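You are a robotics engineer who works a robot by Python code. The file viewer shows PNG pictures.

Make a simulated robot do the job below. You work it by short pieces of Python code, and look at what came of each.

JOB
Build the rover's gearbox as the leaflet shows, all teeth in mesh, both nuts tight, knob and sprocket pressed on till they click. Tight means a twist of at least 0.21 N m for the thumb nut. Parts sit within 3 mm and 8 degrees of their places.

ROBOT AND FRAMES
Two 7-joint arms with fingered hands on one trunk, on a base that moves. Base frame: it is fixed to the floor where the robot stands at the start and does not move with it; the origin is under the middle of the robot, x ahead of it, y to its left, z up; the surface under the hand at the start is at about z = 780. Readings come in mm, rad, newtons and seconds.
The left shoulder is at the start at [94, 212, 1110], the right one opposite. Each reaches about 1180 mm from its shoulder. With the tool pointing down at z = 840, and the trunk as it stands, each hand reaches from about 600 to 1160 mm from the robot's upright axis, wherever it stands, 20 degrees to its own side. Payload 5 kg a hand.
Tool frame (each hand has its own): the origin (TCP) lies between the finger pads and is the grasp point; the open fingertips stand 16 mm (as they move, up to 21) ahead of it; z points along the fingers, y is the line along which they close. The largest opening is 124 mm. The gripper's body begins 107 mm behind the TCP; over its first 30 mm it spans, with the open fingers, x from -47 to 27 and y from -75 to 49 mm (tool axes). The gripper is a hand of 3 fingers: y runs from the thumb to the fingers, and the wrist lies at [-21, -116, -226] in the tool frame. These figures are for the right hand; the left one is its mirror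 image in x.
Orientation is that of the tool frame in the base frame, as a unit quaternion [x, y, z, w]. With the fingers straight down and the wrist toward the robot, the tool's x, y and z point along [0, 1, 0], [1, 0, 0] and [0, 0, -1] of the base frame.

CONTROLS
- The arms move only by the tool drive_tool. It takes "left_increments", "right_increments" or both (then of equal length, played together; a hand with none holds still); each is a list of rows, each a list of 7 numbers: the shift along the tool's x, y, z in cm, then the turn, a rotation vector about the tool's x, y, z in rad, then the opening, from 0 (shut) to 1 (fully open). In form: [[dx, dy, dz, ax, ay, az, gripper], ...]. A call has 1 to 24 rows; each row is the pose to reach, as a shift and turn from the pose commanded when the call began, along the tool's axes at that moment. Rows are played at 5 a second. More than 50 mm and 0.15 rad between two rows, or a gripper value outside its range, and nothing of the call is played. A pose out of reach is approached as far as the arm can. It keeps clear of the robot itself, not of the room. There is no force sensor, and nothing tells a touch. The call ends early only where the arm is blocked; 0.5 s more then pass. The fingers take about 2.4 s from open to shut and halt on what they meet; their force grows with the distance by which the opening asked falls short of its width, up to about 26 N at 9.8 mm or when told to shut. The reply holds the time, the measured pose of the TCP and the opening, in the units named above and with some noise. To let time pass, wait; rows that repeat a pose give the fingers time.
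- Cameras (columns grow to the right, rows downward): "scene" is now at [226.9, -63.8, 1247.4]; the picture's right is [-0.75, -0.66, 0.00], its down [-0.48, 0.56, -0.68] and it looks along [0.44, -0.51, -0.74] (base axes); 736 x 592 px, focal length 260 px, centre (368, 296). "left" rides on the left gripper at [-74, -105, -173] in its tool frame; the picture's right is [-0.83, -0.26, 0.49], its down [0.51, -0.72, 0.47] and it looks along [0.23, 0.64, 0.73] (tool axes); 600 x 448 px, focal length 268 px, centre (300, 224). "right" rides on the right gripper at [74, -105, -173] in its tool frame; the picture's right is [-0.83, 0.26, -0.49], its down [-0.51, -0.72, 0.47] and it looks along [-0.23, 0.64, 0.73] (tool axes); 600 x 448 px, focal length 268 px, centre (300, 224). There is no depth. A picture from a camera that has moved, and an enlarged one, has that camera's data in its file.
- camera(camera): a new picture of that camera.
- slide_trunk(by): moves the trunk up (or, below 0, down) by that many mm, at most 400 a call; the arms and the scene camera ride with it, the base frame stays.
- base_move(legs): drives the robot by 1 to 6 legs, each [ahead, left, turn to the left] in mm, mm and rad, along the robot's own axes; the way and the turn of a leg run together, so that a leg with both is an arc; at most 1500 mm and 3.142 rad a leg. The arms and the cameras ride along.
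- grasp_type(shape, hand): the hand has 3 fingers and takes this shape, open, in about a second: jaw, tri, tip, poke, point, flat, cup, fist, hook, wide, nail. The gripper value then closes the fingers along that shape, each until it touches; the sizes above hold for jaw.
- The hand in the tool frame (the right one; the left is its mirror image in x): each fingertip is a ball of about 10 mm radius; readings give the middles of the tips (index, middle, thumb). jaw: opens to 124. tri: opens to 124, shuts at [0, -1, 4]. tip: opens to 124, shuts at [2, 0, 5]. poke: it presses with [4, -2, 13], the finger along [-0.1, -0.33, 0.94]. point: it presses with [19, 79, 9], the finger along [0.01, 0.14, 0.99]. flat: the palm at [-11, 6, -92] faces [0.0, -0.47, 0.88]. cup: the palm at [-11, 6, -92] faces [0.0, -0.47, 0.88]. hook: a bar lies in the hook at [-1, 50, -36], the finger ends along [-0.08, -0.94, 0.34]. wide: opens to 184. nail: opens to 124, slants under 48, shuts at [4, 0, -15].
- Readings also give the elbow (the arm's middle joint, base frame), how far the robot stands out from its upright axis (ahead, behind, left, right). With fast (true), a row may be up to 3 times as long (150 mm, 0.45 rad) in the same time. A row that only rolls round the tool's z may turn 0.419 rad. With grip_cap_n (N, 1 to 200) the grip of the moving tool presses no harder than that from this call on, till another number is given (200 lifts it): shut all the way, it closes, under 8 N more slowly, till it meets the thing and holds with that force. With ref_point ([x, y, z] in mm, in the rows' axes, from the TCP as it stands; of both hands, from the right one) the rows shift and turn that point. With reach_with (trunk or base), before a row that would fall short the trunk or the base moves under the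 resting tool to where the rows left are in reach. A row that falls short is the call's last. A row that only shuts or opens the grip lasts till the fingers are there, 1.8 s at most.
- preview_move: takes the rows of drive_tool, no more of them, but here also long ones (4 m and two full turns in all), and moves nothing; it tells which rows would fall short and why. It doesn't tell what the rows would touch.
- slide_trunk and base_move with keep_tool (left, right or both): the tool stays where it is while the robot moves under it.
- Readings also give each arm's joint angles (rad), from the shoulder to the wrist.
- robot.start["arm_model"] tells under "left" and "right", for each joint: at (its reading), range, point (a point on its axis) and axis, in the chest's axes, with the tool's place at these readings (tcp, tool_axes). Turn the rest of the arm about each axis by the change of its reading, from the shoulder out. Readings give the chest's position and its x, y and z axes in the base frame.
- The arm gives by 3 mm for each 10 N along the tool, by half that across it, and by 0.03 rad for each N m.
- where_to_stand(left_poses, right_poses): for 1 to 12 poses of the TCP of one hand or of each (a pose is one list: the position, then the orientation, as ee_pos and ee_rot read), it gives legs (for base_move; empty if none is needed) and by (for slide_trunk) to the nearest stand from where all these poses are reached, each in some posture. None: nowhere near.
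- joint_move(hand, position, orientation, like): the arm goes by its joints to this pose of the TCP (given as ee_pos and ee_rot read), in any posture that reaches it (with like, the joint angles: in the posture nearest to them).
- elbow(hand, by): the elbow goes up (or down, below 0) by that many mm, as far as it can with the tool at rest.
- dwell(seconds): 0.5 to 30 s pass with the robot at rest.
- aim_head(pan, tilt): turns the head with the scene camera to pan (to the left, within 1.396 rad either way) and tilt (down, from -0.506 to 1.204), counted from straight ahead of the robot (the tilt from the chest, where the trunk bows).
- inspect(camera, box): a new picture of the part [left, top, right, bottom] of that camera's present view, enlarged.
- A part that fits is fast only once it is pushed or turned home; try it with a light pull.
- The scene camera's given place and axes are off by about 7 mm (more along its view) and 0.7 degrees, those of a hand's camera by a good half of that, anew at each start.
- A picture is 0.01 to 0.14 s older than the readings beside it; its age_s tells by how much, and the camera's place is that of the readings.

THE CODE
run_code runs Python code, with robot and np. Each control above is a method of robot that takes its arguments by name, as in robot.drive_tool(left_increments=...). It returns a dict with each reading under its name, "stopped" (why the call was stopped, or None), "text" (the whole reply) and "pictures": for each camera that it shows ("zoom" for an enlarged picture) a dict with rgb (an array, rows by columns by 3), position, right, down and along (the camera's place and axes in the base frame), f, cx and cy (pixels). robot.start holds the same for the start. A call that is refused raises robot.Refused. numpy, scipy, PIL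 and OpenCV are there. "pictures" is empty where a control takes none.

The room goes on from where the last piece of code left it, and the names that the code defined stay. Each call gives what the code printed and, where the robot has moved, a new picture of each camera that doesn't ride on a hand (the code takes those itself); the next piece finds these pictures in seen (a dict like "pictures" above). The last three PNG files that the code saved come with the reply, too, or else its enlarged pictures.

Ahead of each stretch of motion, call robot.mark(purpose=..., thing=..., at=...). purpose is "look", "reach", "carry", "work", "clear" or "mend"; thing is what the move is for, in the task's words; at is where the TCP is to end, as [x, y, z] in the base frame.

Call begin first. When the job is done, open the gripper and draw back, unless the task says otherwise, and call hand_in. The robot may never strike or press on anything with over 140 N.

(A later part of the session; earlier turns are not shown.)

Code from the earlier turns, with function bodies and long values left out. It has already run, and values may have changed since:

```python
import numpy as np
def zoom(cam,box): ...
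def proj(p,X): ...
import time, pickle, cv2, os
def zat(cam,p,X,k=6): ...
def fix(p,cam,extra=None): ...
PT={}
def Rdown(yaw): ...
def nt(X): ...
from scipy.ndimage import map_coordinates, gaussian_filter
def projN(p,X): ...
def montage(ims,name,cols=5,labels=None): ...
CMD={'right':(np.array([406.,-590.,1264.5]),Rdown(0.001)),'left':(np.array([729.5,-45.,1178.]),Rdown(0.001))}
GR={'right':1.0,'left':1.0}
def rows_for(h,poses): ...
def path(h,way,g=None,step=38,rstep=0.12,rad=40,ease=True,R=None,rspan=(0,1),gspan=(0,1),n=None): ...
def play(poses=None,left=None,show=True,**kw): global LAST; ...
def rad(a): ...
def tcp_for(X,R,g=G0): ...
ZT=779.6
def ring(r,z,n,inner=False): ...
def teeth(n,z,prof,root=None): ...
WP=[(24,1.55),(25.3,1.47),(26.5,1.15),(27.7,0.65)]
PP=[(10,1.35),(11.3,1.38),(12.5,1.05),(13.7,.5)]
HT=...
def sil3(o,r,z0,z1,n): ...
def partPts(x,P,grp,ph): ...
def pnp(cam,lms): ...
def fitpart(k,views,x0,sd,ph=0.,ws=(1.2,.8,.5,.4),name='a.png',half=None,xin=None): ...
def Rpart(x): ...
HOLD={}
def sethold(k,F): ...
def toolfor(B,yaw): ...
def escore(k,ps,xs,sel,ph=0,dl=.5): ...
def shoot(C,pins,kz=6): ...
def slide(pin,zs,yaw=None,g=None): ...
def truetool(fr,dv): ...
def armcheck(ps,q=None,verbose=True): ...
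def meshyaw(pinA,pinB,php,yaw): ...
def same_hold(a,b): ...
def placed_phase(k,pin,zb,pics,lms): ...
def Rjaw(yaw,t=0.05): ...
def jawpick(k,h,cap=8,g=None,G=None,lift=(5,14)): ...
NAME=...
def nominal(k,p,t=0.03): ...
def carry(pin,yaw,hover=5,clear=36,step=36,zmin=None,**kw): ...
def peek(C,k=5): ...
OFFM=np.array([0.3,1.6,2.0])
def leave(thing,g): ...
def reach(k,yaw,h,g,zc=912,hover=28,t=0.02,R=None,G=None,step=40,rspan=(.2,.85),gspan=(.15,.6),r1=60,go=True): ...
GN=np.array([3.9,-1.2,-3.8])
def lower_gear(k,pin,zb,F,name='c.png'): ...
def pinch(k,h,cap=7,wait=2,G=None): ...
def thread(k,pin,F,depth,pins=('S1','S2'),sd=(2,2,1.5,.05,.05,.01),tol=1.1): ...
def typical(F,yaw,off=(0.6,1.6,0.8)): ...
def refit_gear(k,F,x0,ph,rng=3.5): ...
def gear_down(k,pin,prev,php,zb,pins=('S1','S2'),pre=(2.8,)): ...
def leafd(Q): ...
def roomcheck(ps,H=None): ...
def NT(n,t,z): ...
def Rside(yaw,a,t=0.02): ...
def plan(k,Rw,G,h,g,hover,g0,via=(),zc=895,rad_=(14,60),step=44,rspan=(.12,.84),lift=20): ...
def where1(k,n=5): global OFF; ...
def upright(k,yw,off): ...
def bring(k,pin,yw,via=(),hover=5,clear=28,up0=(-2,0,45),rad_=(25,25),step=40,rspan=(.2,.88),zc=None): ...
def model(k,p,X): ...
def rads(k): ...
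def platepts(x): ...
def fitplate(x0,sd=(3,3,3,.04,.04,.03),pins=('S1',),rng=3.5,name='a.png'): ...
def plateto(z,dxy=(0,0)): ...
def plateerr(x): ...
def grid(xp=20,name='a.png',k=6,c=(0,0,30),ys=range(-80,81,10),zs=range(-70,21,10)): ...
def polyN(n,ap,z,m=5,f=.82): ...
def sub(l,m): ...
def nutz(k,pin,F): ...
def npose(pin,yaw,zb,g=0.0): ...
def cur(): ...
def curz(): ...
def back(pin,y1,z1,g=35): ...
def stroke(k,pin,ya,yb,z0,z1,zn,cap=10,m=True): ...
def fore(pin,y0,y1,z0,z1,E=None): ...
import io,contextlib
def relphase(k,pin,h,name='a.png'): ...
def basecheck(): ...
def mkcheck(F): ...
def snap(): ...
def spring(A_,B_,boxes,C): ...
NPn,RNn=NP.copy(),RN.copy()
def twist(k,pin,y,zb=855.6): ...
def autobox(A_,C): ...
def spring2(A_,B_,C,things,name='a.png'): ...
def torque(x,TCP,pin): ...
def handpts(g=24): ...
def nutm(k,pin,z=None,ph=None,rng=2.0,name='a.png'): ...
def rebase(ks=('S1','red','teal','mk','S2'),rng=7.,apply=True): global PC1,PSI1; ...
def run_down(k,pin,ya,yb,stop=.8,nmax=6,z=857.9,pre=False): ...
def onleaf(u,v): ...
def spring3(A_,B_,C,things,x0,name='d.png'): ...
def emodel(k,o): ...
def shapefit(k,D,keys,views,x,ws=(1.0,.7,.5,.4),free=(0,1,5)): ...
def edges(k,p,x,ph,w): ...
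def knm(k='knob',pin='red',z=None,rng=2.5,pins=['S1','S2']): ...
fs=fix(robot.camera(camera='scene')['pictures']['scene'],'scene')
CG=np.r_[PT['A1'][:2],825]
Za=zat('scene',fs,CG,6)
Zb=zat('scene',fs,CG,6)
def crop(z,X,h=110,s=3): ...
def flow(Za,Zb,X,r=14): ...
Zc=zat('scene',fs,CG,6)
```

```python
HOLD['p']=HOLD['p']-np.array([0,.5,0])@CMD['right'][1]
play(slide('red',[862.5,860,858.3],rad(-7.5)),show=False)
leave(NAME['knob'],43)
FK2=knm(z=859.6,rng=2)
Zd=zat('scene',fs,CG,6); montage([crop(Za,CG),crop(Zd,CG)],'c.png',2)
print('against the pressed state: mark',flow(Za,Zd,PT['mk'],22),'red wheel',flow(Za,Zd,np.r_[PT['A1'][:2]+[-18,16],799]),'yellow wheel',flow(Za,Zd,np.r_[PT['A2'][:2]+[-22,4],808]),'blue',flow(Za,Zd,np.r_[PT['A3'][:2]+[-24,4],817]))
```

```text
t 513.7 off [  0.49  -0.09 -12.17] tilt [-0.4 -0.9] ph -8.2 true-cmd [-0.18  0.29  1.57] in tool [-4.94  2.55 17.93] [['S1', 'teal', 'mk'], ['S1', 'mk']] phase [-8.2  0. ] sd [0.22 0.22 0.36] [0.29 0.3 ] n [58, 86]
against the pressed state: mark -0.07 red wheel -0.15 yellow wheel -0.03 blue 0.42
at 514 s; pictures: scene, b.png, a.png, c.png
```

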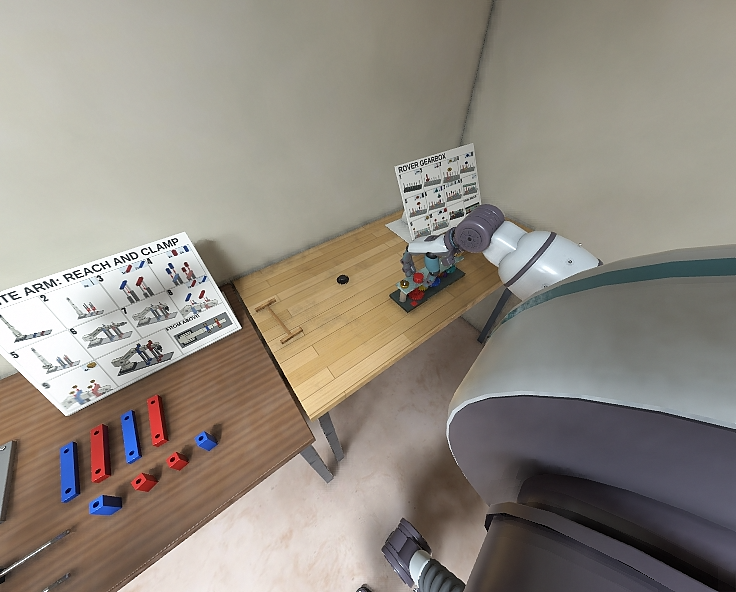

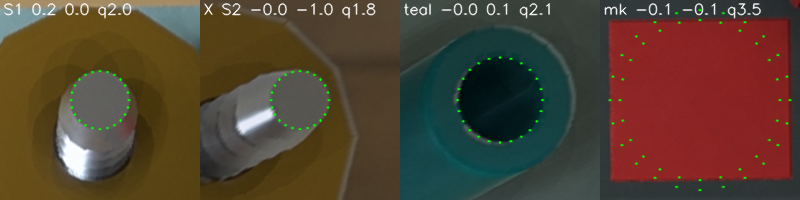

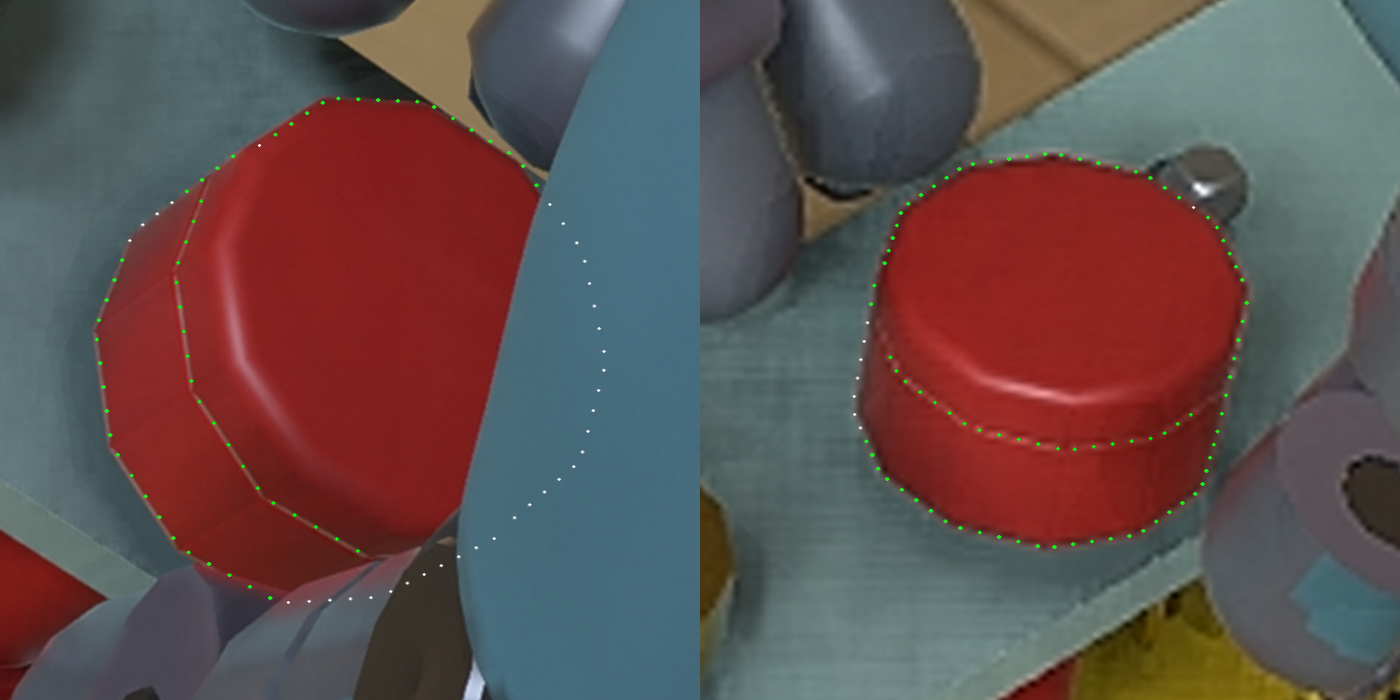

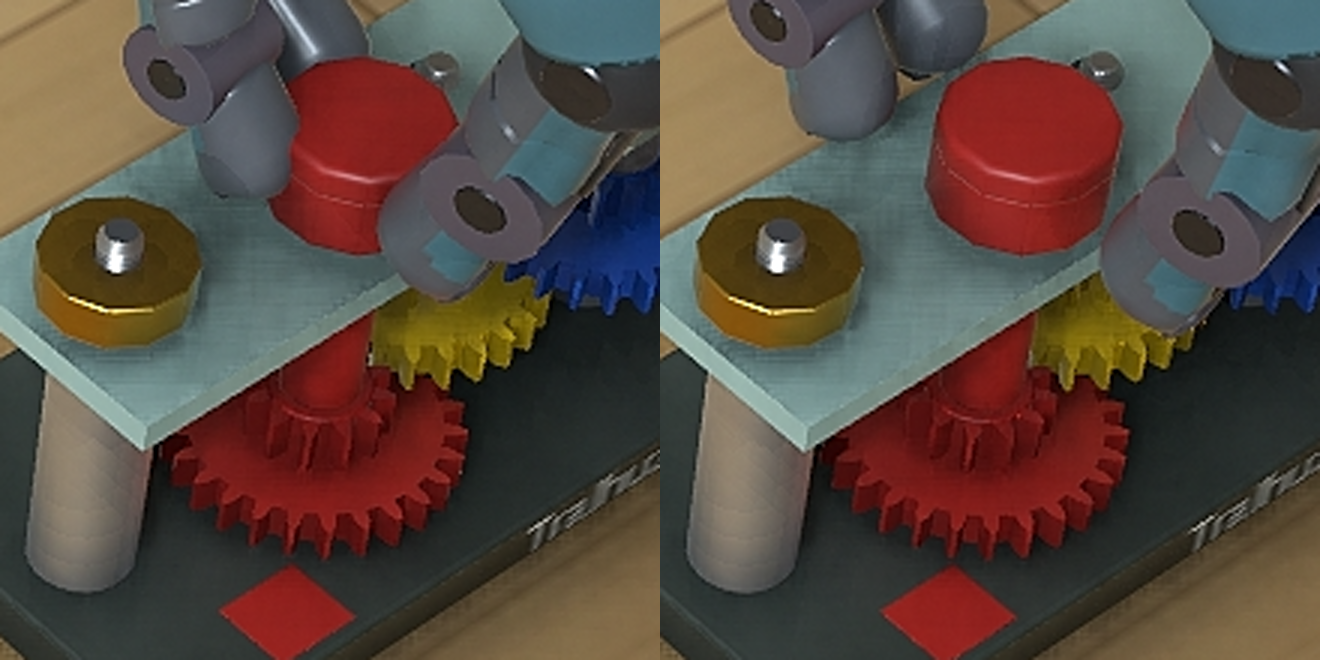

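```python
PT['knob']=np.r_[PT['red'][:2],877.3]
HT['sprocket']=17.55
SS=shoot(PT['sprocket']-[0,0,9],['S1','S2'],6)
def crop2(z,cam,X,mm=32,size=800,gam=.55):
    p=fix(z,cam); u=proj(p,X); hw=mm*p['f']/((X-p['position'])@p['along']); sc=size/2/hw
    M=np.array([[sc,0,size/2-sc*(u[0]-.5)],[0,sc,size/2-sc*(u[1]-.5)]]); im=cv2.warpAffine(z['rgb'],M,(size,size),flags=cv2.INTER_CUBIC)
    return (255*(im/255.)**gam).astype(np.uint8)
montage([crop2(SS['pics'][0],'right',PT['sprocket']-[0,0,9]),crop2(SS['pics'][1],'scene',PT['sprocket']-[0,0,9])],'a.png',2)
print(WP,PP)
```

```text
lm 3 2 dv [-0.192  0.979 -0.079 -0.     0.    -0.   ]
[(24, 1.55), (25.3, 1.47), (26.5, 1.15), (27.7, 0.65)] [(10, 1.35), (11.3, 1.38), (12.5, 1.05), (13.7, 0.5)]
at 514 s; pictures: b.png, a.png
```

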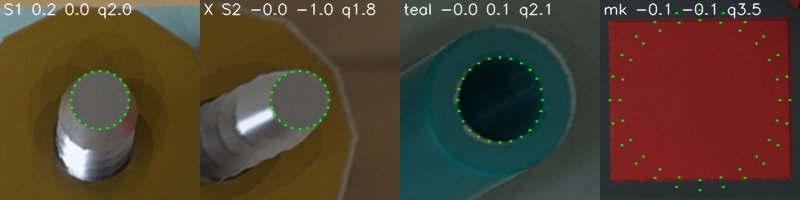

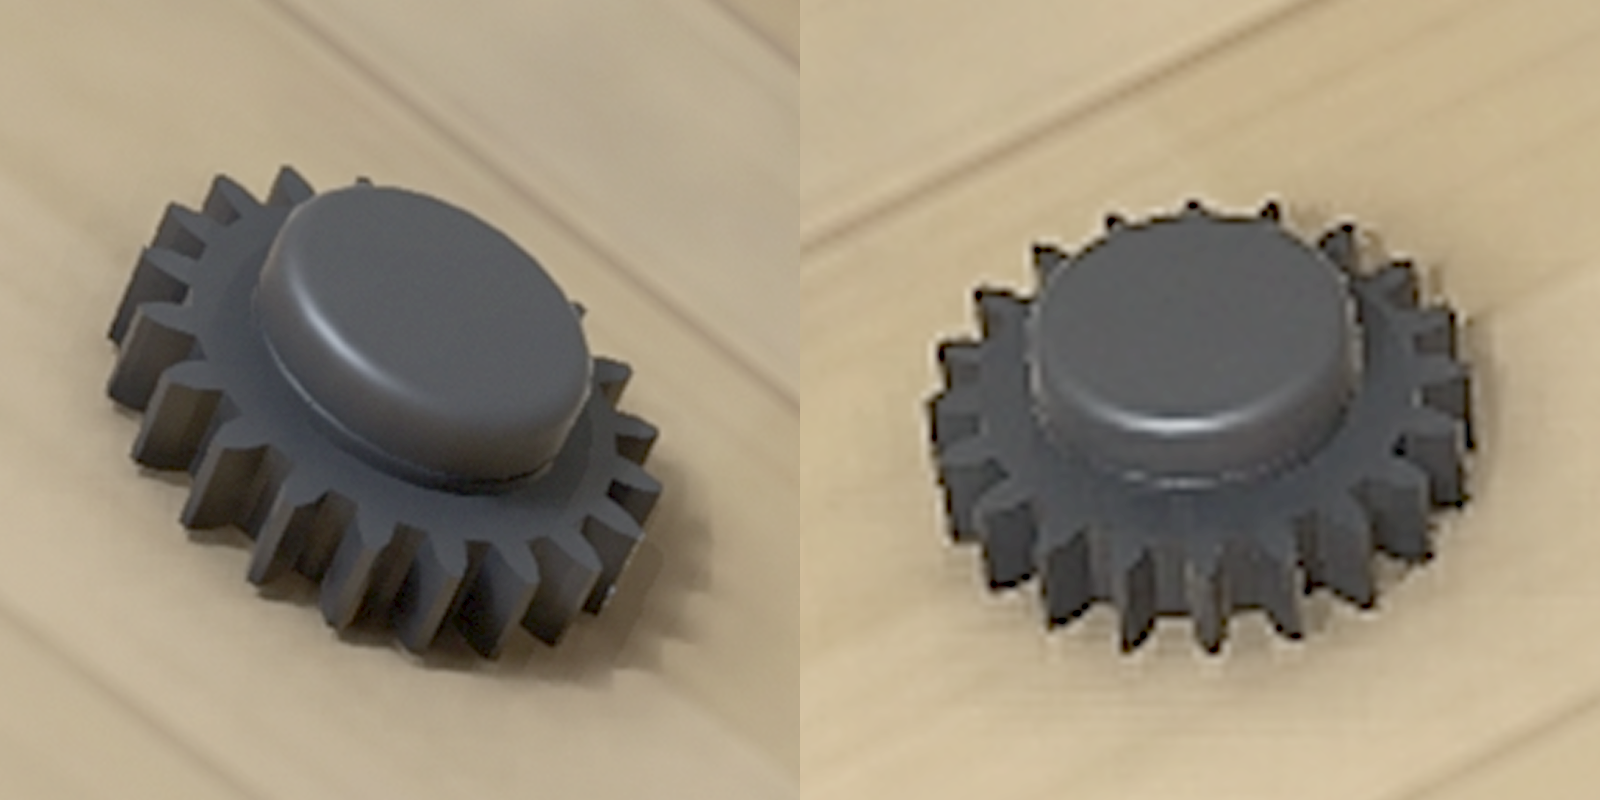

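```python
SP=dict(rh=13.,H=17.55,hT=10.,rt=22.,bv=1.5,w=0.)
def _seg_hits(o,P,z0,z1,rfun):
    """is the line from P to the camera blocked by the solid between z0 and z1?"""
    d=o-P; hit=np.zeros(len(P),bool)
    for z in np.linspace(z0,z1,14):
        t=(z-P[:,2])/d[:,2]; Q=P+t[:,None]*d; hit|=(z>P[:,2]+.25)&rfun(Q)
    return hit
def toothw(r): return np.interp(r,[17.4,18.8,20,21,22],[1.42,1.48,1.25,.93,.5])
def intooth(Q,m=.12):
    r=np.hypot(Q[:,0],Q[:,1]); a=(np.arctan2(Q[:,1],Q[:,0])+np.pi/20)%(np.pi/10)-np.pi/20
    return (r<17.5-m)|((r<22-m)&(abs(r*np.sin(a))<toothw(r)-m))
_emodel2=emodel; _SPC={}
def emodel(k,o):
    if k!='sprocket': return _emodel2(k,o)
    rh,H,hT,rt,bv,w=[SP[a] for a in ('rh','H','hT','rt','bv','w')]
    prof=[(r+(rt-22),toothw(r)+w) for r in (18.,19.3,20.5,21.7)]
    top=teeth(20,hT,prof); bot=teeth(20,0.,prof)
    A=np.arange(20)*np.pi/10; Nn=np.stack([np.cos(A),np.sin(A),0*A],-1); Tn=np.stack([-Nn[:,1],Nn[:,0],0*A],-1)
    tt=(Nn*rt+[0,0,hT],Nn,Tn); tb=(Nn*rt,Nn,Tn)
    A=A+np.pi/20; Nn=np.stack([np.cos(A),np.sin(A),0*A],-1); rb=(Nn*(rt-4.5),Nn,np.stack([-Nn[:,1],Nn[:,0],0*A],-1))
    hub=ring(rh-.3*bv,H-.3*bv,48); face=lambda l:((o-l[0])*l[1]).sum(1)
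    L=[top,tt,bot,tb,rb,hub,sil3(o,rh,hT+1.5,H-bv-.5,3)]
    key=tuple(np.round(o/4))
    if key not in _SPC:
        hid=lambda P:_seg_hits(o,P,hT,H-.6,lambda Q:np.hypot(Q[:,0],Q[:,1])<rh+.3)
        M=[~hid(top[0]),~hid(tt[0])]+[(face(l)>0)&~_seg_hits(o,l[0],0,hT,intooth)&~hid(l[0]) for l in (bot,tb,rb)]+[face(hub)<0,np.ones(6,bool)]
        _SPC[key]=M
    L=[sub(l,m) for l,m in zip(L,_SPC[key])]
    return [np.concatenate([l[i] for l in L]) for i in range(3)]+[np.zeros(sum(len(l[0]) for l in L),int)]
vs=[('right',SS['pics'][0],SS['lms'][0]),('scene',SS['pics'][1],SS['lms'][1])]
pp=[]
for c,z,l in vs:
    p=fix(z,c,pnp(c,l)[0]); p['sm']=gaussian_filter(z['rgb'].astype(np.float32),(.8,.8,0)); pp.append(p)
best=None
for hT in (8,9,10,11,12):
    SP['hT']=float(hT); _SPC.clear()
    for a in np.radians(np.arange(-9,9,1.5)):
        g=np.stack(np.meshgrid(np.arange(-1.5,1.6,.5),np.arange(-1.5,1.6,.5)),-1).reshape(-1,2)
        xs=np.c_[PT['sprocket'][:2]+g,np.full(len(g),ZT),np.zeros((len(g),2)),np.full(len(g),a)]; s=escore('sprocket',pp,xs,lambda P:P[:,2]>-1,dl=.4)
        if best is None or s.max()>best[0]: best=(s.max(),hT,xs[s.argmax()])
print(best); SP['hT']=float(best[1]); _SPC.clear()
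xs_=shapefit('sprocket',SP,['rh','H','hT','rt','w'],vs,best[2],ws=(.8,.6,.5,.4))
FS=fitpart('sprocket',vs,xs_,(3,3,.5,.003,.003,.5),ws=(.5,.4))
```

```text
(np.float32(7.8320346), 10, array([ 618.54479097, -427.26056849,  779.6       ,    0.        ,    0.        ,   -0.15707963]))
{'rh': np.float64(13.18), 'H': np.float64(16.61), 'hT': np.float64(9.06), 'rt': np.float64(21.84), 'bv': 1.5, 'w': np.float64(0.04)} [ 619.653 -427.477  779.6      0.       0.      -0.147] shifts [-0.09 -0.23  0.43 -0.16] rms 0.46
sprocket pos [ 619.28 -427.63  779.92] tilt deg [0.   0.28] phase [-8.5  0. ] sd [0.4  0.32 0.44] [0.12 0.16] n [170, 181]
at 514 s; pictures: a.png
```

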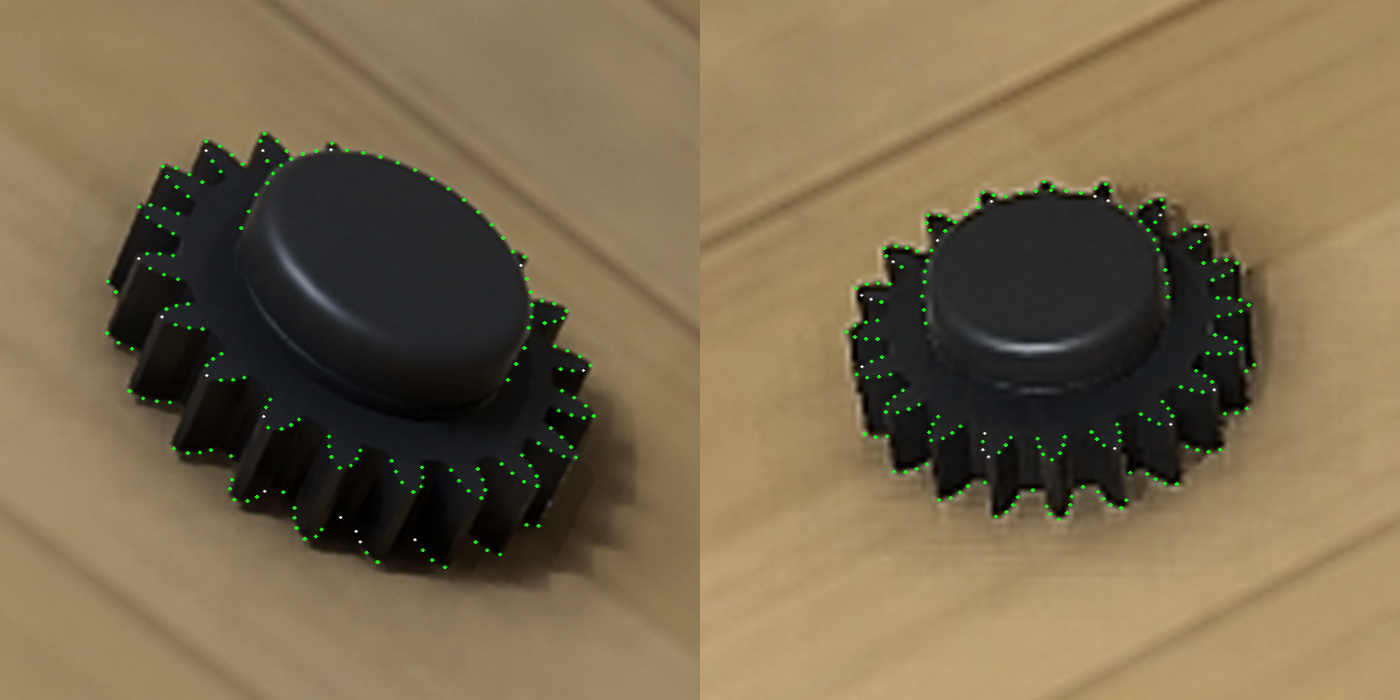

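```python
PT['sprocket']=np.r_[619.2,-427.5,ZT+17.55]; SP.update(hT=10.,H=17.55,rh=13.1,rt=21.9); _SPC.clear()
T,R=CMD['right']; Rw=Rdown(rad(-12))@RNn; print(GN,RNn.round(3))
robot.mark(purpose='clear',thing=NAME['knob'],at=(T+[8,3,40]).tolist())
play([(T+[0,0,14],R,46/124),(T+[3,1,32],R,52/124),(T+[10,4,42],R,60/124)],show=False)
r=robot.grasp_type(shape='nail',hand='right'); GR['right']=1.0; print(r['stopped']); LAST=r
GS=np.array([4.3,-1.2,-3.8])
Tw=tcp_for(np.r_[PT['sprocket'][:2],ZT+11.3+13],Rw,GS)-OFFM
ps=path('right',[Tw+[-25,-10,95],Tw+[0,0,25],Tw],R=Rw,g=33/124,rad=[80,14],step=40,gspan=(0,.85))
print(np.array([q[0] for q in ps]).round(0)); w,l=roomcheck(ps+[(Tw-[0,0,13],Rw,.3)]); c=armcheck(ps+[(Tw-[0,0,13],Rw,.3)])
pv=robot.preview_move(right_increments=rows_for('right',ps+[(Tw-[0,0,13],Rw,.3)]))['text']; print(pv)
if w>8 and l>12 and c>15 and 'every row' in pv:
    robot.mark(purpose='reach',thing=NAME['sprocket'],at=(Tw-[0,0,13]).tolist()); play(ps,grip_cap_n=8)
    HOLD['ph']=0.; SS=shoot(PT['sprocket']-[0,0,9],['S1','S2'],4)
    montage([crop2(SS['pics'][0],'right',PT['sprocket']-[0,0,9],40),crop2(SS['pics'][1],'scene',PT['sprocket']-[0,0,9],40)],'a.png',2)
```

```text
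[ 3.9 -1.2 -3.8] [[ 1.    0.    0.  ]
 [ 0.    1.    0.02]
 [ 0.   -0.02  1.  ]]
None
[[ 407. -511.  916.]
 [ 432. -502.  913.]
 [ 463. -491.  909.]
 [ 497. -479.  905.]
 [ 534. -465.  900.]
 [ 569. -453.  891.]
 [ 599. -442.  872.]
 [ 612. -436.  843.]
 [ 619. -434.  817.]
 [ 619. -434.  798.]]
wall (np.float64(162.2), 10, 12) leaflet (np.float64(247.6), 2, 4)
arm clearance (74, 10) end elbow [  66. -530. 1008.] q [ 0.53  1.   -0.21  1.79  0.65 -1.04  0.6 ]
every row is in reach
right fingertips at the last pose, as now bent (base frame): [[688.0, -446.0, 785.0], [612.0, -444.0, 844.0], [550.0, -417.0, 783.0]]
t 519.0 cmd [ 619.3 -433.6  798.1] err [1.  1.2 1.4] [ 0.    -0.004 -0.003] open 35.7 tips [[3.3, 26.2, -15.0], [-12.8, -4.4, -56.6], [2.8, -29.7, -16.8]] q [0.541, 1.012, -0.201, 1.805, 0.656, -1.059, 0.602] elbow [66.2, -529.4, 1009.5] chest [-15.5, 81.2, 1276.7]
lm 0 2 dv [0. 0. 0. 0. 0. 0.]
at 519 s; pictures: scene, a.png
```

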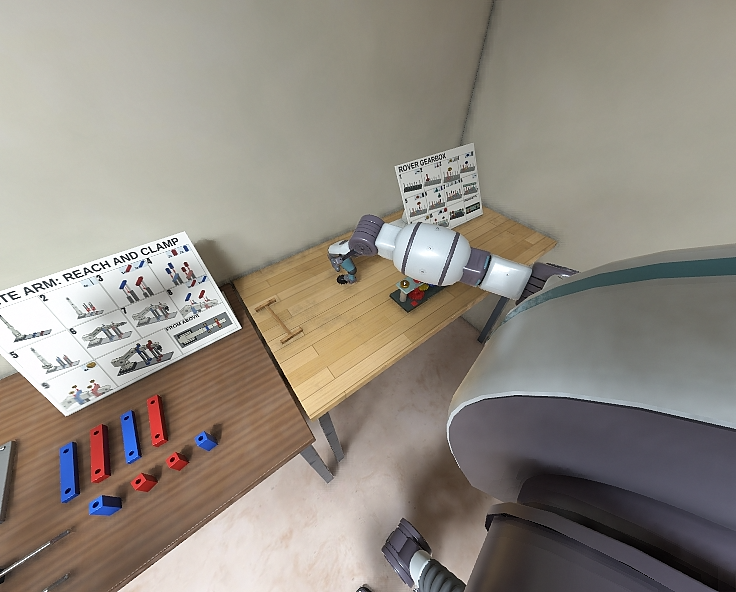

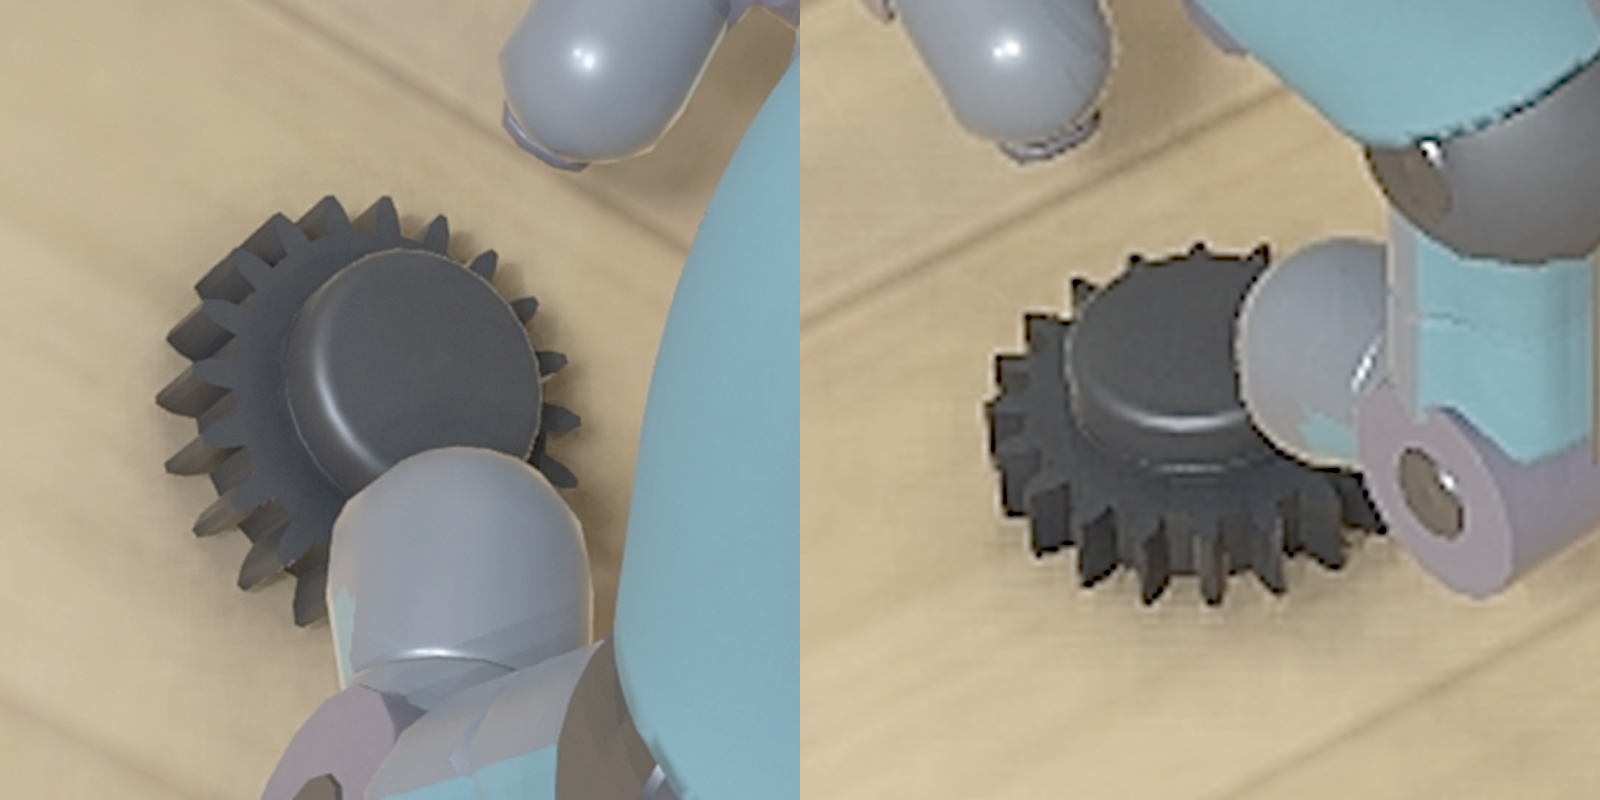

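```python
vs2=[('right',SS['pics'][0],SS['lms'][0]),('scene',SS['pics'][1],SS['lms'][1])]
_SPC.clear()
xs2=shapefit('sprocket',SP,['rh','H','hT','rt','w'],vs2,xs_,ws=(1.5,1.2,1.,.8,.6,.5,.4,.35,.3))
FS=fitpart('sprocket',vs2,xs2,(3,3,.3,.003,.003,.5),ws=(.5,.4,.3),name=None)
def over(k,F,views,name='a.png',mm=26,extra=None):
    ims=[]
    for (c,z,l),d in zip(views,F['dv']):
        p=fix(z,c,d); x=F['x']; X=x[:3]+[0,0,8]; u=proj(p,X); hw=mm*p['f']/((X-p['position'])@p['along']); sc=450/hw
        M=np.array([[sc,0,450-sc*(u[0]-.5)],[0,sc,450-sc*(u[1]-.5)]]); im=cv2.warpAffine(z['rgb'],M,(900,900),flags=cv2.INTER_CUBIC); im=(255*(im/255.)**.55).astype(np.uint8)
        P=emodel(k,Rpart(x).T@(p['position']-x[:3]))[0]
        if extra is not None: P=np.r_[P,extra]
        for a in projN(p,partPts(x,P,np.zeros(len(P),int),0.)): cv2.circle(im,tuple(((a-u)*sc*16+450*16).astype(int).tolist()),20,(0,255,0),-1,cv2.LINE_AA,4)
        ims.append(im)
    montage(ims,name,2)
over('sprocket',FS,vs2,extra=ring(13.1,12,40)[0])
Tt,Rt=truetool(SS['pics'][2],FS['dv'][0]); print('true-cmd',(Tt-CMD['right'][0]).round(2),'bottom in tool',((FS['x'][:3]-Tt)@Rt).round(1))
```

```text
{'rh': np.float64(13.27), 'H': np.float64(16.43), 'hT': np.float64(8.75), 'rt': np.float64(21.9), 'bv': 1.5, 'w': np.float64(0.05)} [ 619.392 -427.2    779.6      0.       0.      -0.149] shifts [-0.25 -0.06  0.2  -0.41] rms 0.39
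sprocket pos [ 619.51 -428.04  779.73] tilt deg [-0.02  0.12] phase [-8.6  0. ] sd [0.37 0.35 0.32] [0.15 0.17] n [152, 126]
true-cmd [1.05 1.04 1.88] bottom in tool [ 4.2 -2.2 20.2]
at 519 s; pictures: a.png
```

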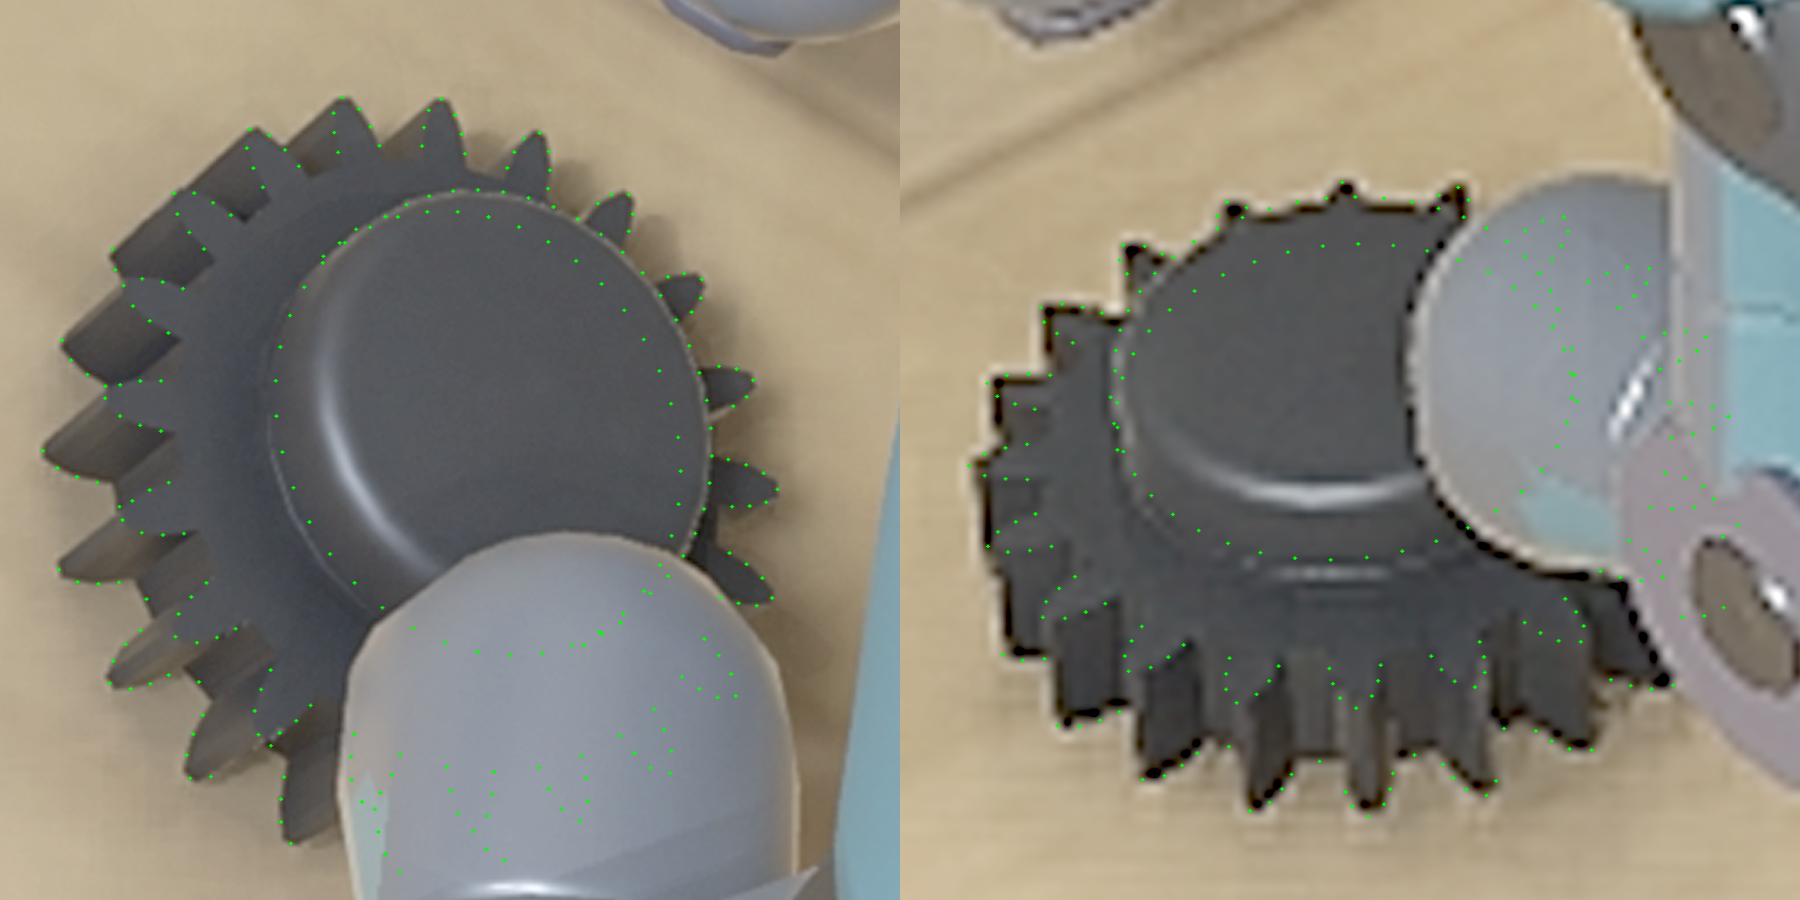

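```python
SP.update(hT=8.85,H=16.5,rh=13.3,rt=21.92); _SPC.clear(); HT['sprocket']=16.5
PT['sprocket']=np.r_[619.5,-427.9,ZT+16.5]; OFF=np.array([1.0,1.1,1.9])
Tg,r=pinch('sprocket',10.1,cap=8,wait=1,G=[4.5,-1.4,-3.8])
SS=shoot(PT['sprocket']-[0,0,9],['S1','S2'],4); vs3=[('right',SS['pics'][0],SS['lms'][0]),('scene',SS['pics'][1],SS['lms'][1])]
FS=fitpart('sprocket',vs3,FS['x'],(2,2,.5,.03,.03,.2),ws=(1.5,1.2,.8,.5,.4,.3),name=None); over('sprocket',FS,vs3,mm=34)
Tt,Rt=truetool(SS['pics'][2],FS['dv'][0]); print('true-cmd',(Tt-CMD['right'][0]).round(2),'bottom in tool',((FS['x'][:3]-Tt)@Rt).round(1))
```

```text
t 521.5 cmd [ 619.  -433.7  784. ] err [2.1 0.  1.9] [ 0.    -0.004 -0.003] open 18.5 tips [[5.1, 17.4, -13.3], [-13.0, -3.4, -65.1], [3.1, -21.7, -16.6]] q [0.534, 0.998, -0.206, 1.789, 0.641, -1.042, 0.6] elbow [65.1, -530.5, 1008.7] chest [-15.8, 81.4, 1276.7]
lm 0 2 dv [0. 0. 0. 0. 0. 0.]
sprocket pos [ 620.   -428.61  779.15] tilt deg [-0.32  1.07] phase [-7.1  0. ] sd [0.81 0.7  0.98] [0.41 0.42] n [37, 123]
true-cmd [1.5  3.86 3.34] bottom in tool [ 1.1 -0.9  8.2]
at 521 s; pictures: scene, a.png
```

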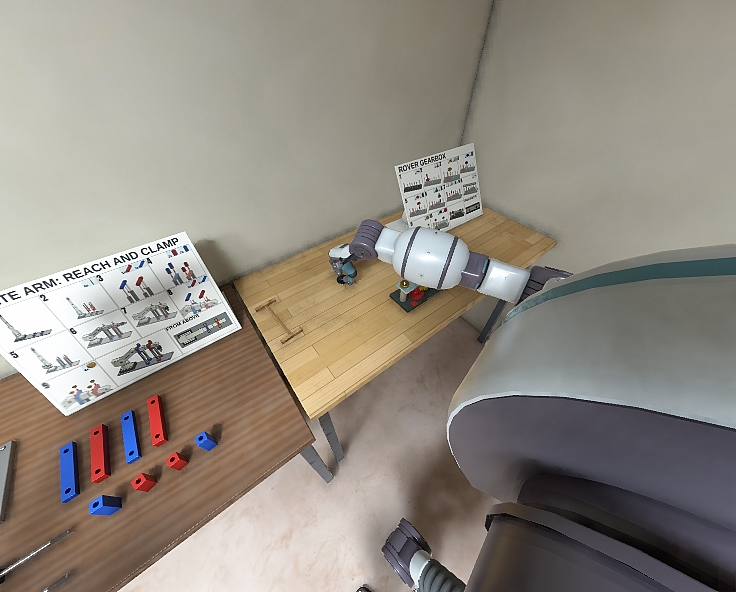

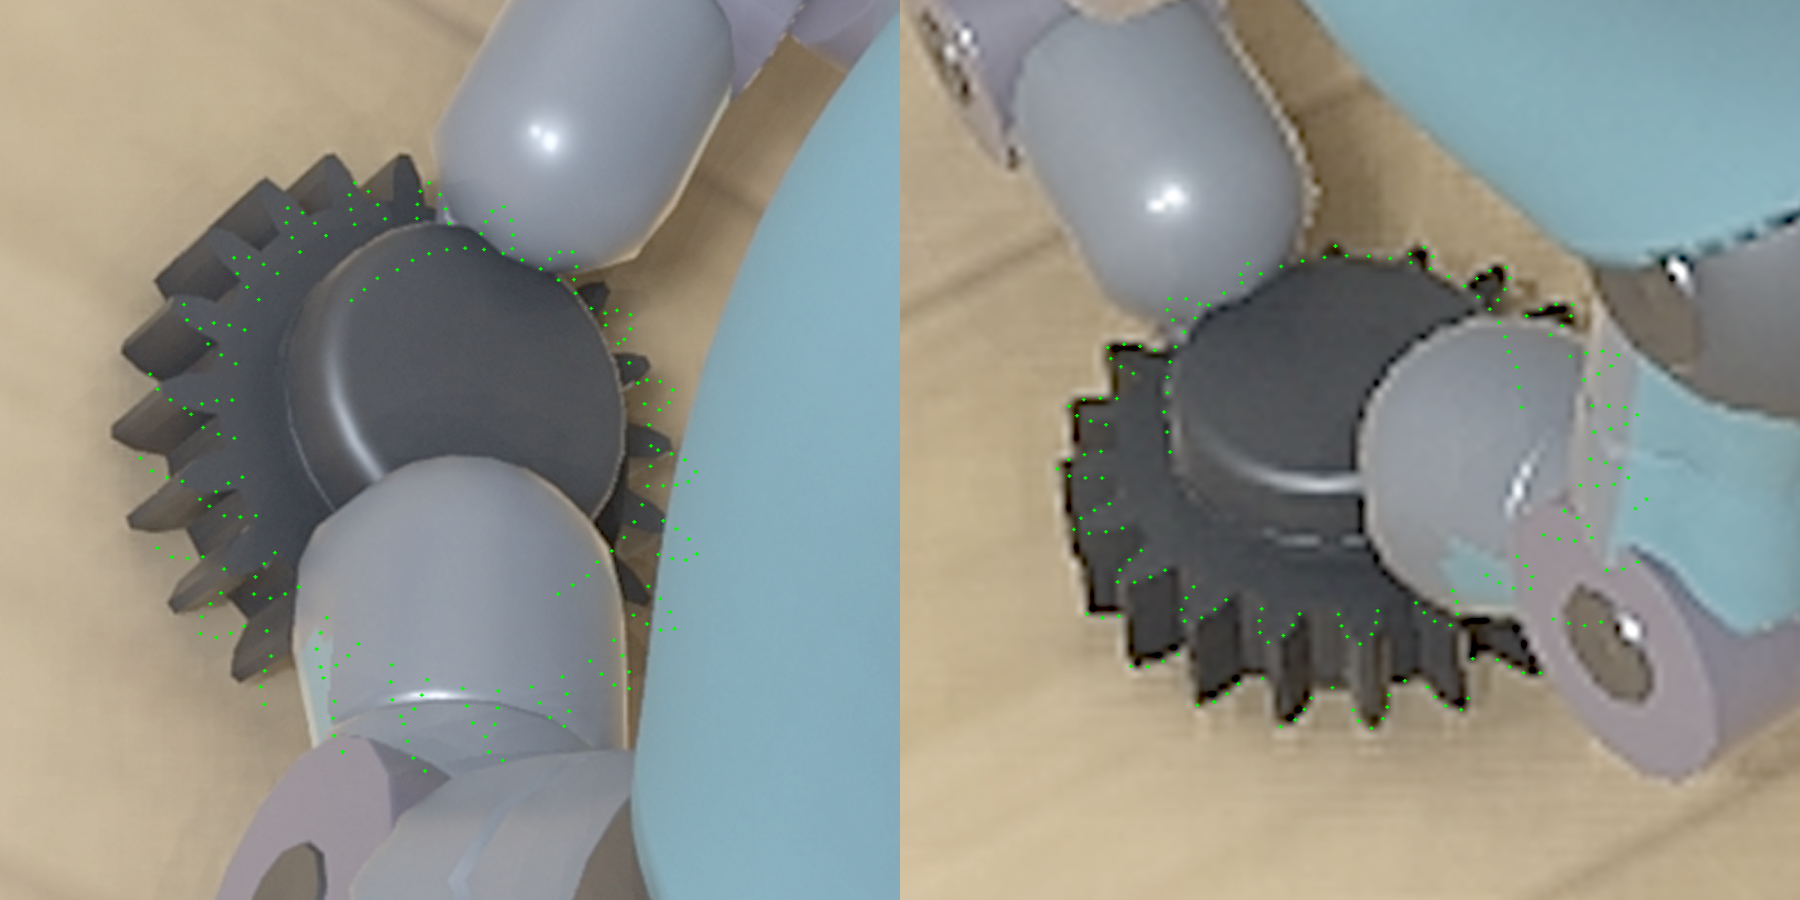

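```python
T,R=CMD['right']
robot.mark(purpose='carry',thing=NAME['sprocket'],at=(PT['teal']+[0,-5,10]).tolist())
play([(T+[0,0,z],R,0.) for z in (4,12,20)],grip_cap_n=8)
def spfit(x0,pins=['S1','S2'],rng=4,zr=2,kz=5,sd=(3,3,3,.06,.06,.3),mm=30,dA=9):
    HOLD['ph']=0.
    with contextlib.redirect_stdout(io.StringIO()) as f:
        S=shoot(x0[:3]+[0,0,8],pins,kz); V=[('right',S['pics'][0],S['lms'][0]),('scene',S['pics'][1],S['lms'][1])]; pp=[]
        for c,z,l in V:
            p=fix(z,c,pnp(c,l)[0]); p['sm']=gaussian_filter(z['rgb'].astype(np.float32),(1.,1.,0)); pp.append(p)
        g=np.arange(-rng,rng+.1,.5); g=np.stack(np.meshgrid(g,g,np.arange(-zr,zr+.1,1.)),-1).reshape(-1,3); best=None
        for a in np.radians(np.arange(-dA,dA+.1,3)):
            xs=x0+np.c_[g,np.zeros((len(g),2)),np.full(len(g),a)]; s=escore('sprocket',pp,xs,lambda P:np.arange(len(P))%2==0,dl=.45)
            if best is None or s.max()>best[0]: best=(s.max(),xs[s.argmax()])
        F=fitpart('sprocket',V,x0,sd,ws=(1.,.8,.6,.5,.4,.3),xin=best[1],name=None)
    F['pics']=S['pics']; F['lms']=S['lms']; over('sprocket',F,V,mm=mm); x=F['x']; Tt,Rt=truetool(S['pics'][2],F['dv'][0])
    print(f.getvalue().strip().split('\n')[-1]); print('t',LAST['time_s'],'off teal',(x[:3]-PT['teal']).round(2),'true-cmd',(Tt-CMD['right'][0]).round(2),'in tool',((x[:3]-Tt)@Rt).round(2),[[o[0] for o in l] for l in F['lms']])
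    return F
FS=spfit(np.r_[620,-428.6,ZT+19.5,0,0,rad(-7.5)],kz=4)
```

```text
t 522.5 cmd [ 619.  -433.7  804. ] err [1.4 1.8 1.9] [ 0.    -0.004 -0.003] open 16.2 tips [[5.1, 17.4, -13.3], [-12.6, -3.5, -69.2], [3.2, -21.6, -15.9]] q [0.541, 1.016, -0.194, 1.813, 0.661, -1.07, 0.604] elbow [64.9, -535.6, 1014.8] chest [-15.6, 81.2, 1276.6]
sprocket pos [ 619.58 -427.93  797.54] tilt deg [-1.57  0.81] phase [-6.6 -0. ] sd [0.51 0.47 0.6 ] [0.29 0.26] n [127, 120]
t 522.5 off teal [267.91 239.05 -74.26] true-cmd [0.22 1.38 2.54] in tool [ 4.36 -0.79  9.02] [[], ['S1', 'mk']]
at 522 s; pictures: scene, a.png
```

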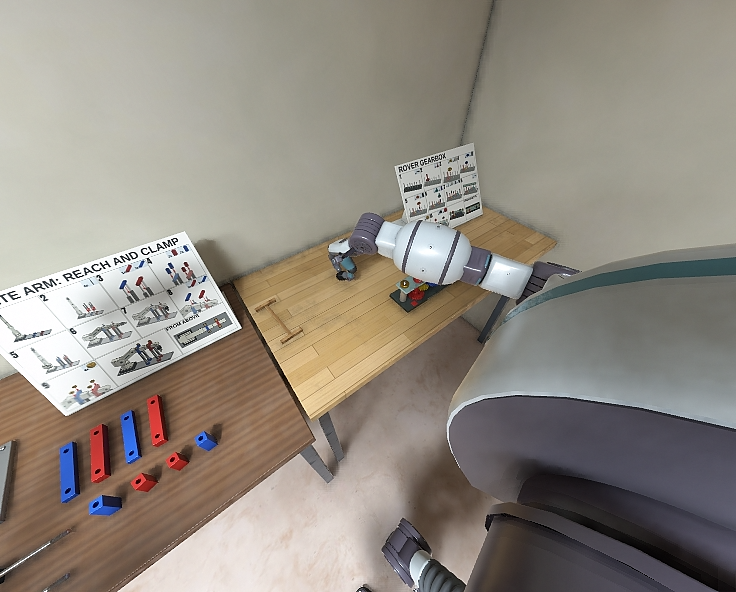

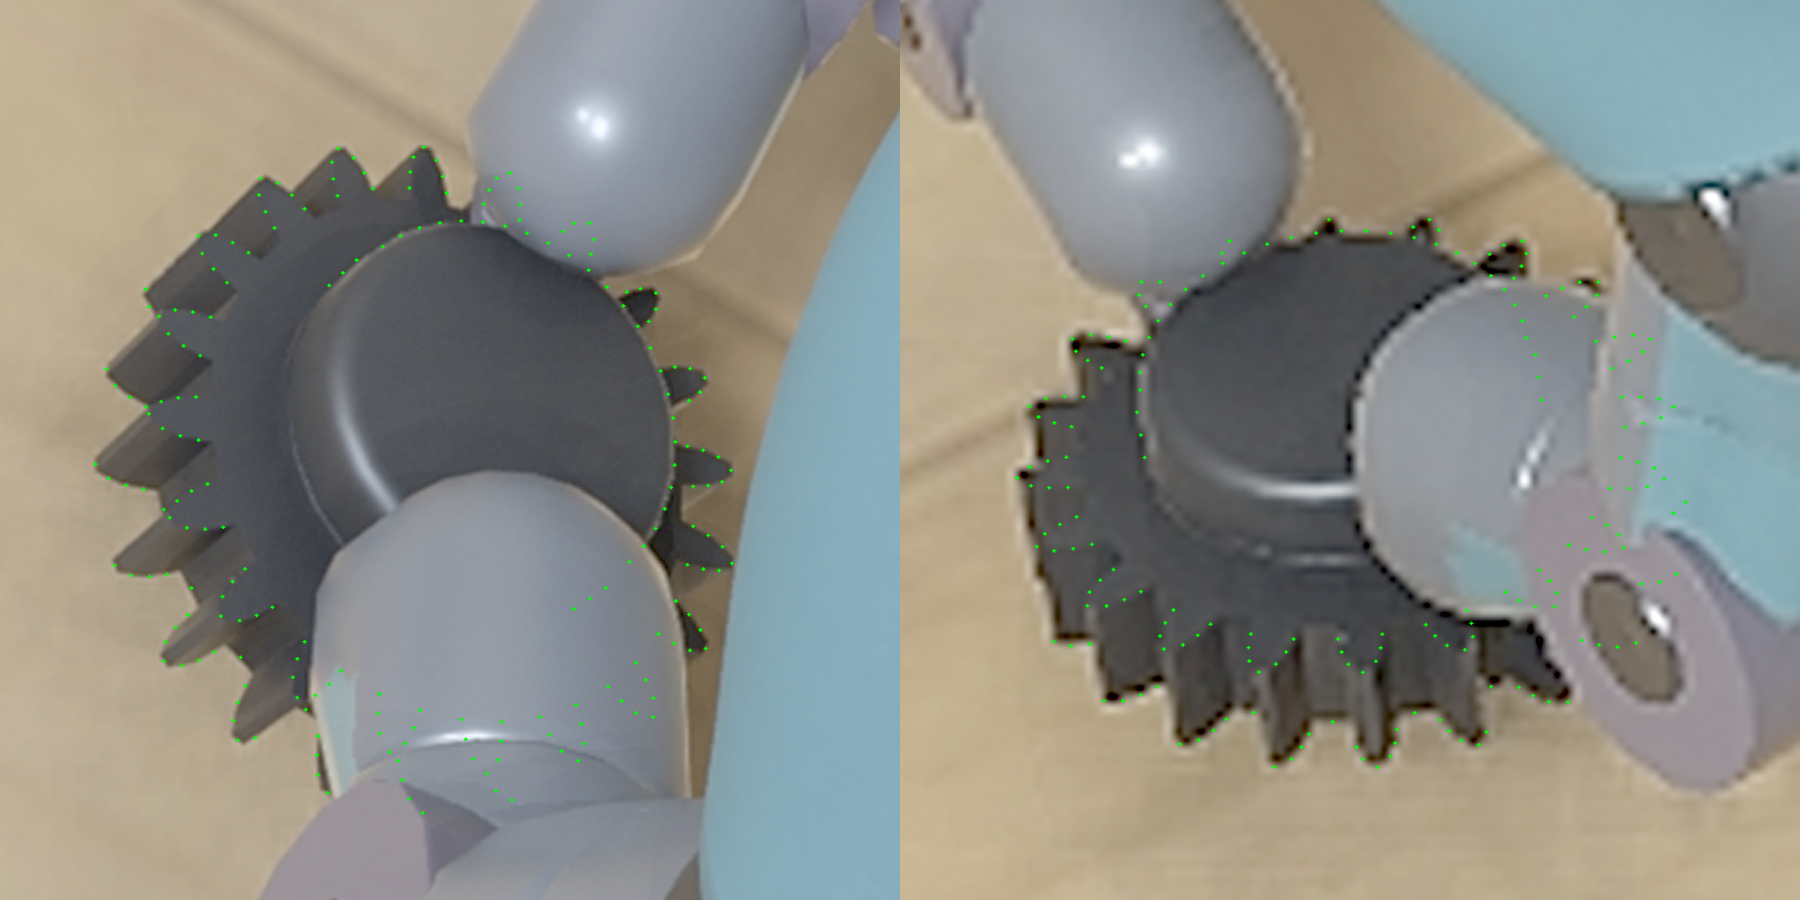

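```python
sethold('sprocket',FS); typical(FS,rad(-12)); print(HOLD['p'])
T,R=CMD['right']; T2,R2=toolfor(PT['teal']+[0,0,5],rad(-12))
ps=path('right',[T+[-90,-105,16],T2+[75,40,22],T2+[0,0,20],T2],R=R2,rad=[60,40,14],step=36)
print(np.array([np.r_[q[0],nt(q[0])[:2]] for q in ps]).round(0)); roomcheck(ps); armcheck(ps)
Z0=SS0=FS['pics'][0]; u0=proj(fix(FS['pics'][2],'right'),FS['x'][:3]+[0,0,8]); box=[float(u0[0]-60),float(u0[1]-45),float(u0[0]+60),float(u0[1]+45)]; Z0=zoom('right',box)
robot.mark(purpose='carry',thing=NAME['sprocket'],at=T2.tolist())
play(ps[:5],grip_cap_n=8); Z1=zoom('right',box)
g=lambda z:(255*(z['rgb']/255.)**.55).astype(np.uint8)
d=np.stack([g(Z0)[...,1],g(Z1)[...,1],g(Z1)[...,1]],-1)
montage([g(Z0),g(Z1),d],'a.png',3)
```

```text
in tool [ 5.77 -0.77  6.47] axis [ 0.03   0.028 -0.999]
[ 6.0532353  -0.53359229  8.21715479]
[[ 609. -445.  806.  692. -302.]
 [ 597. -460.  808.  682. -319.]
 [ 581. -478.  811.  671. -340.]
 [ 563. -499.  814.  658. -364.]
 [ 543. -521.  820.  644. -390.]
 [ 522. -543.  830.  628. -417.]
 [ 501. -565.  844.  612. -442.]
 [ 479. -584.  862.  595. -466.]
 [ 458. -603.  880.  579. -489.]
 [ 437. -622.  895.  562. -512.]
 [ 413. -639.  904.  542. -533.]
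 [ 389. -653.  906.  522. -552.]
 [ 368. -664.  905.  504. -568.]
 [ 352. -672.  899.  490. -579.]
 [ 351. -673.  885.  489. -581.]]
wall (np.float64(183.2), 0, 12) leaflet (np.float64(152.6), 8, 4)
arm clearance (86, 14) end elbow [-191. -527. 1081.] q [-0.45  0.91  0.97  1.85  1.25 -0.99 -0.07]
t 524.0 cmd [ 543.3 -521.   820.1] err [0.5 0.9 0.6] [ 0.003 -0.007 -0.002] open 15.5 tips [[5.1, 17.4, -13.3], [-12.5, -2.8, -71.1], [1.6, -21.0, -15.8]] q [0.098, 1.22, 0.129, 1.85, 0.852, -0.857, 0.579] elbow [-14.3, -583.3, 1104.4] chest [-16.8, 82.3, 1276.0]
at 524 s; pictures: scene, a.png
```

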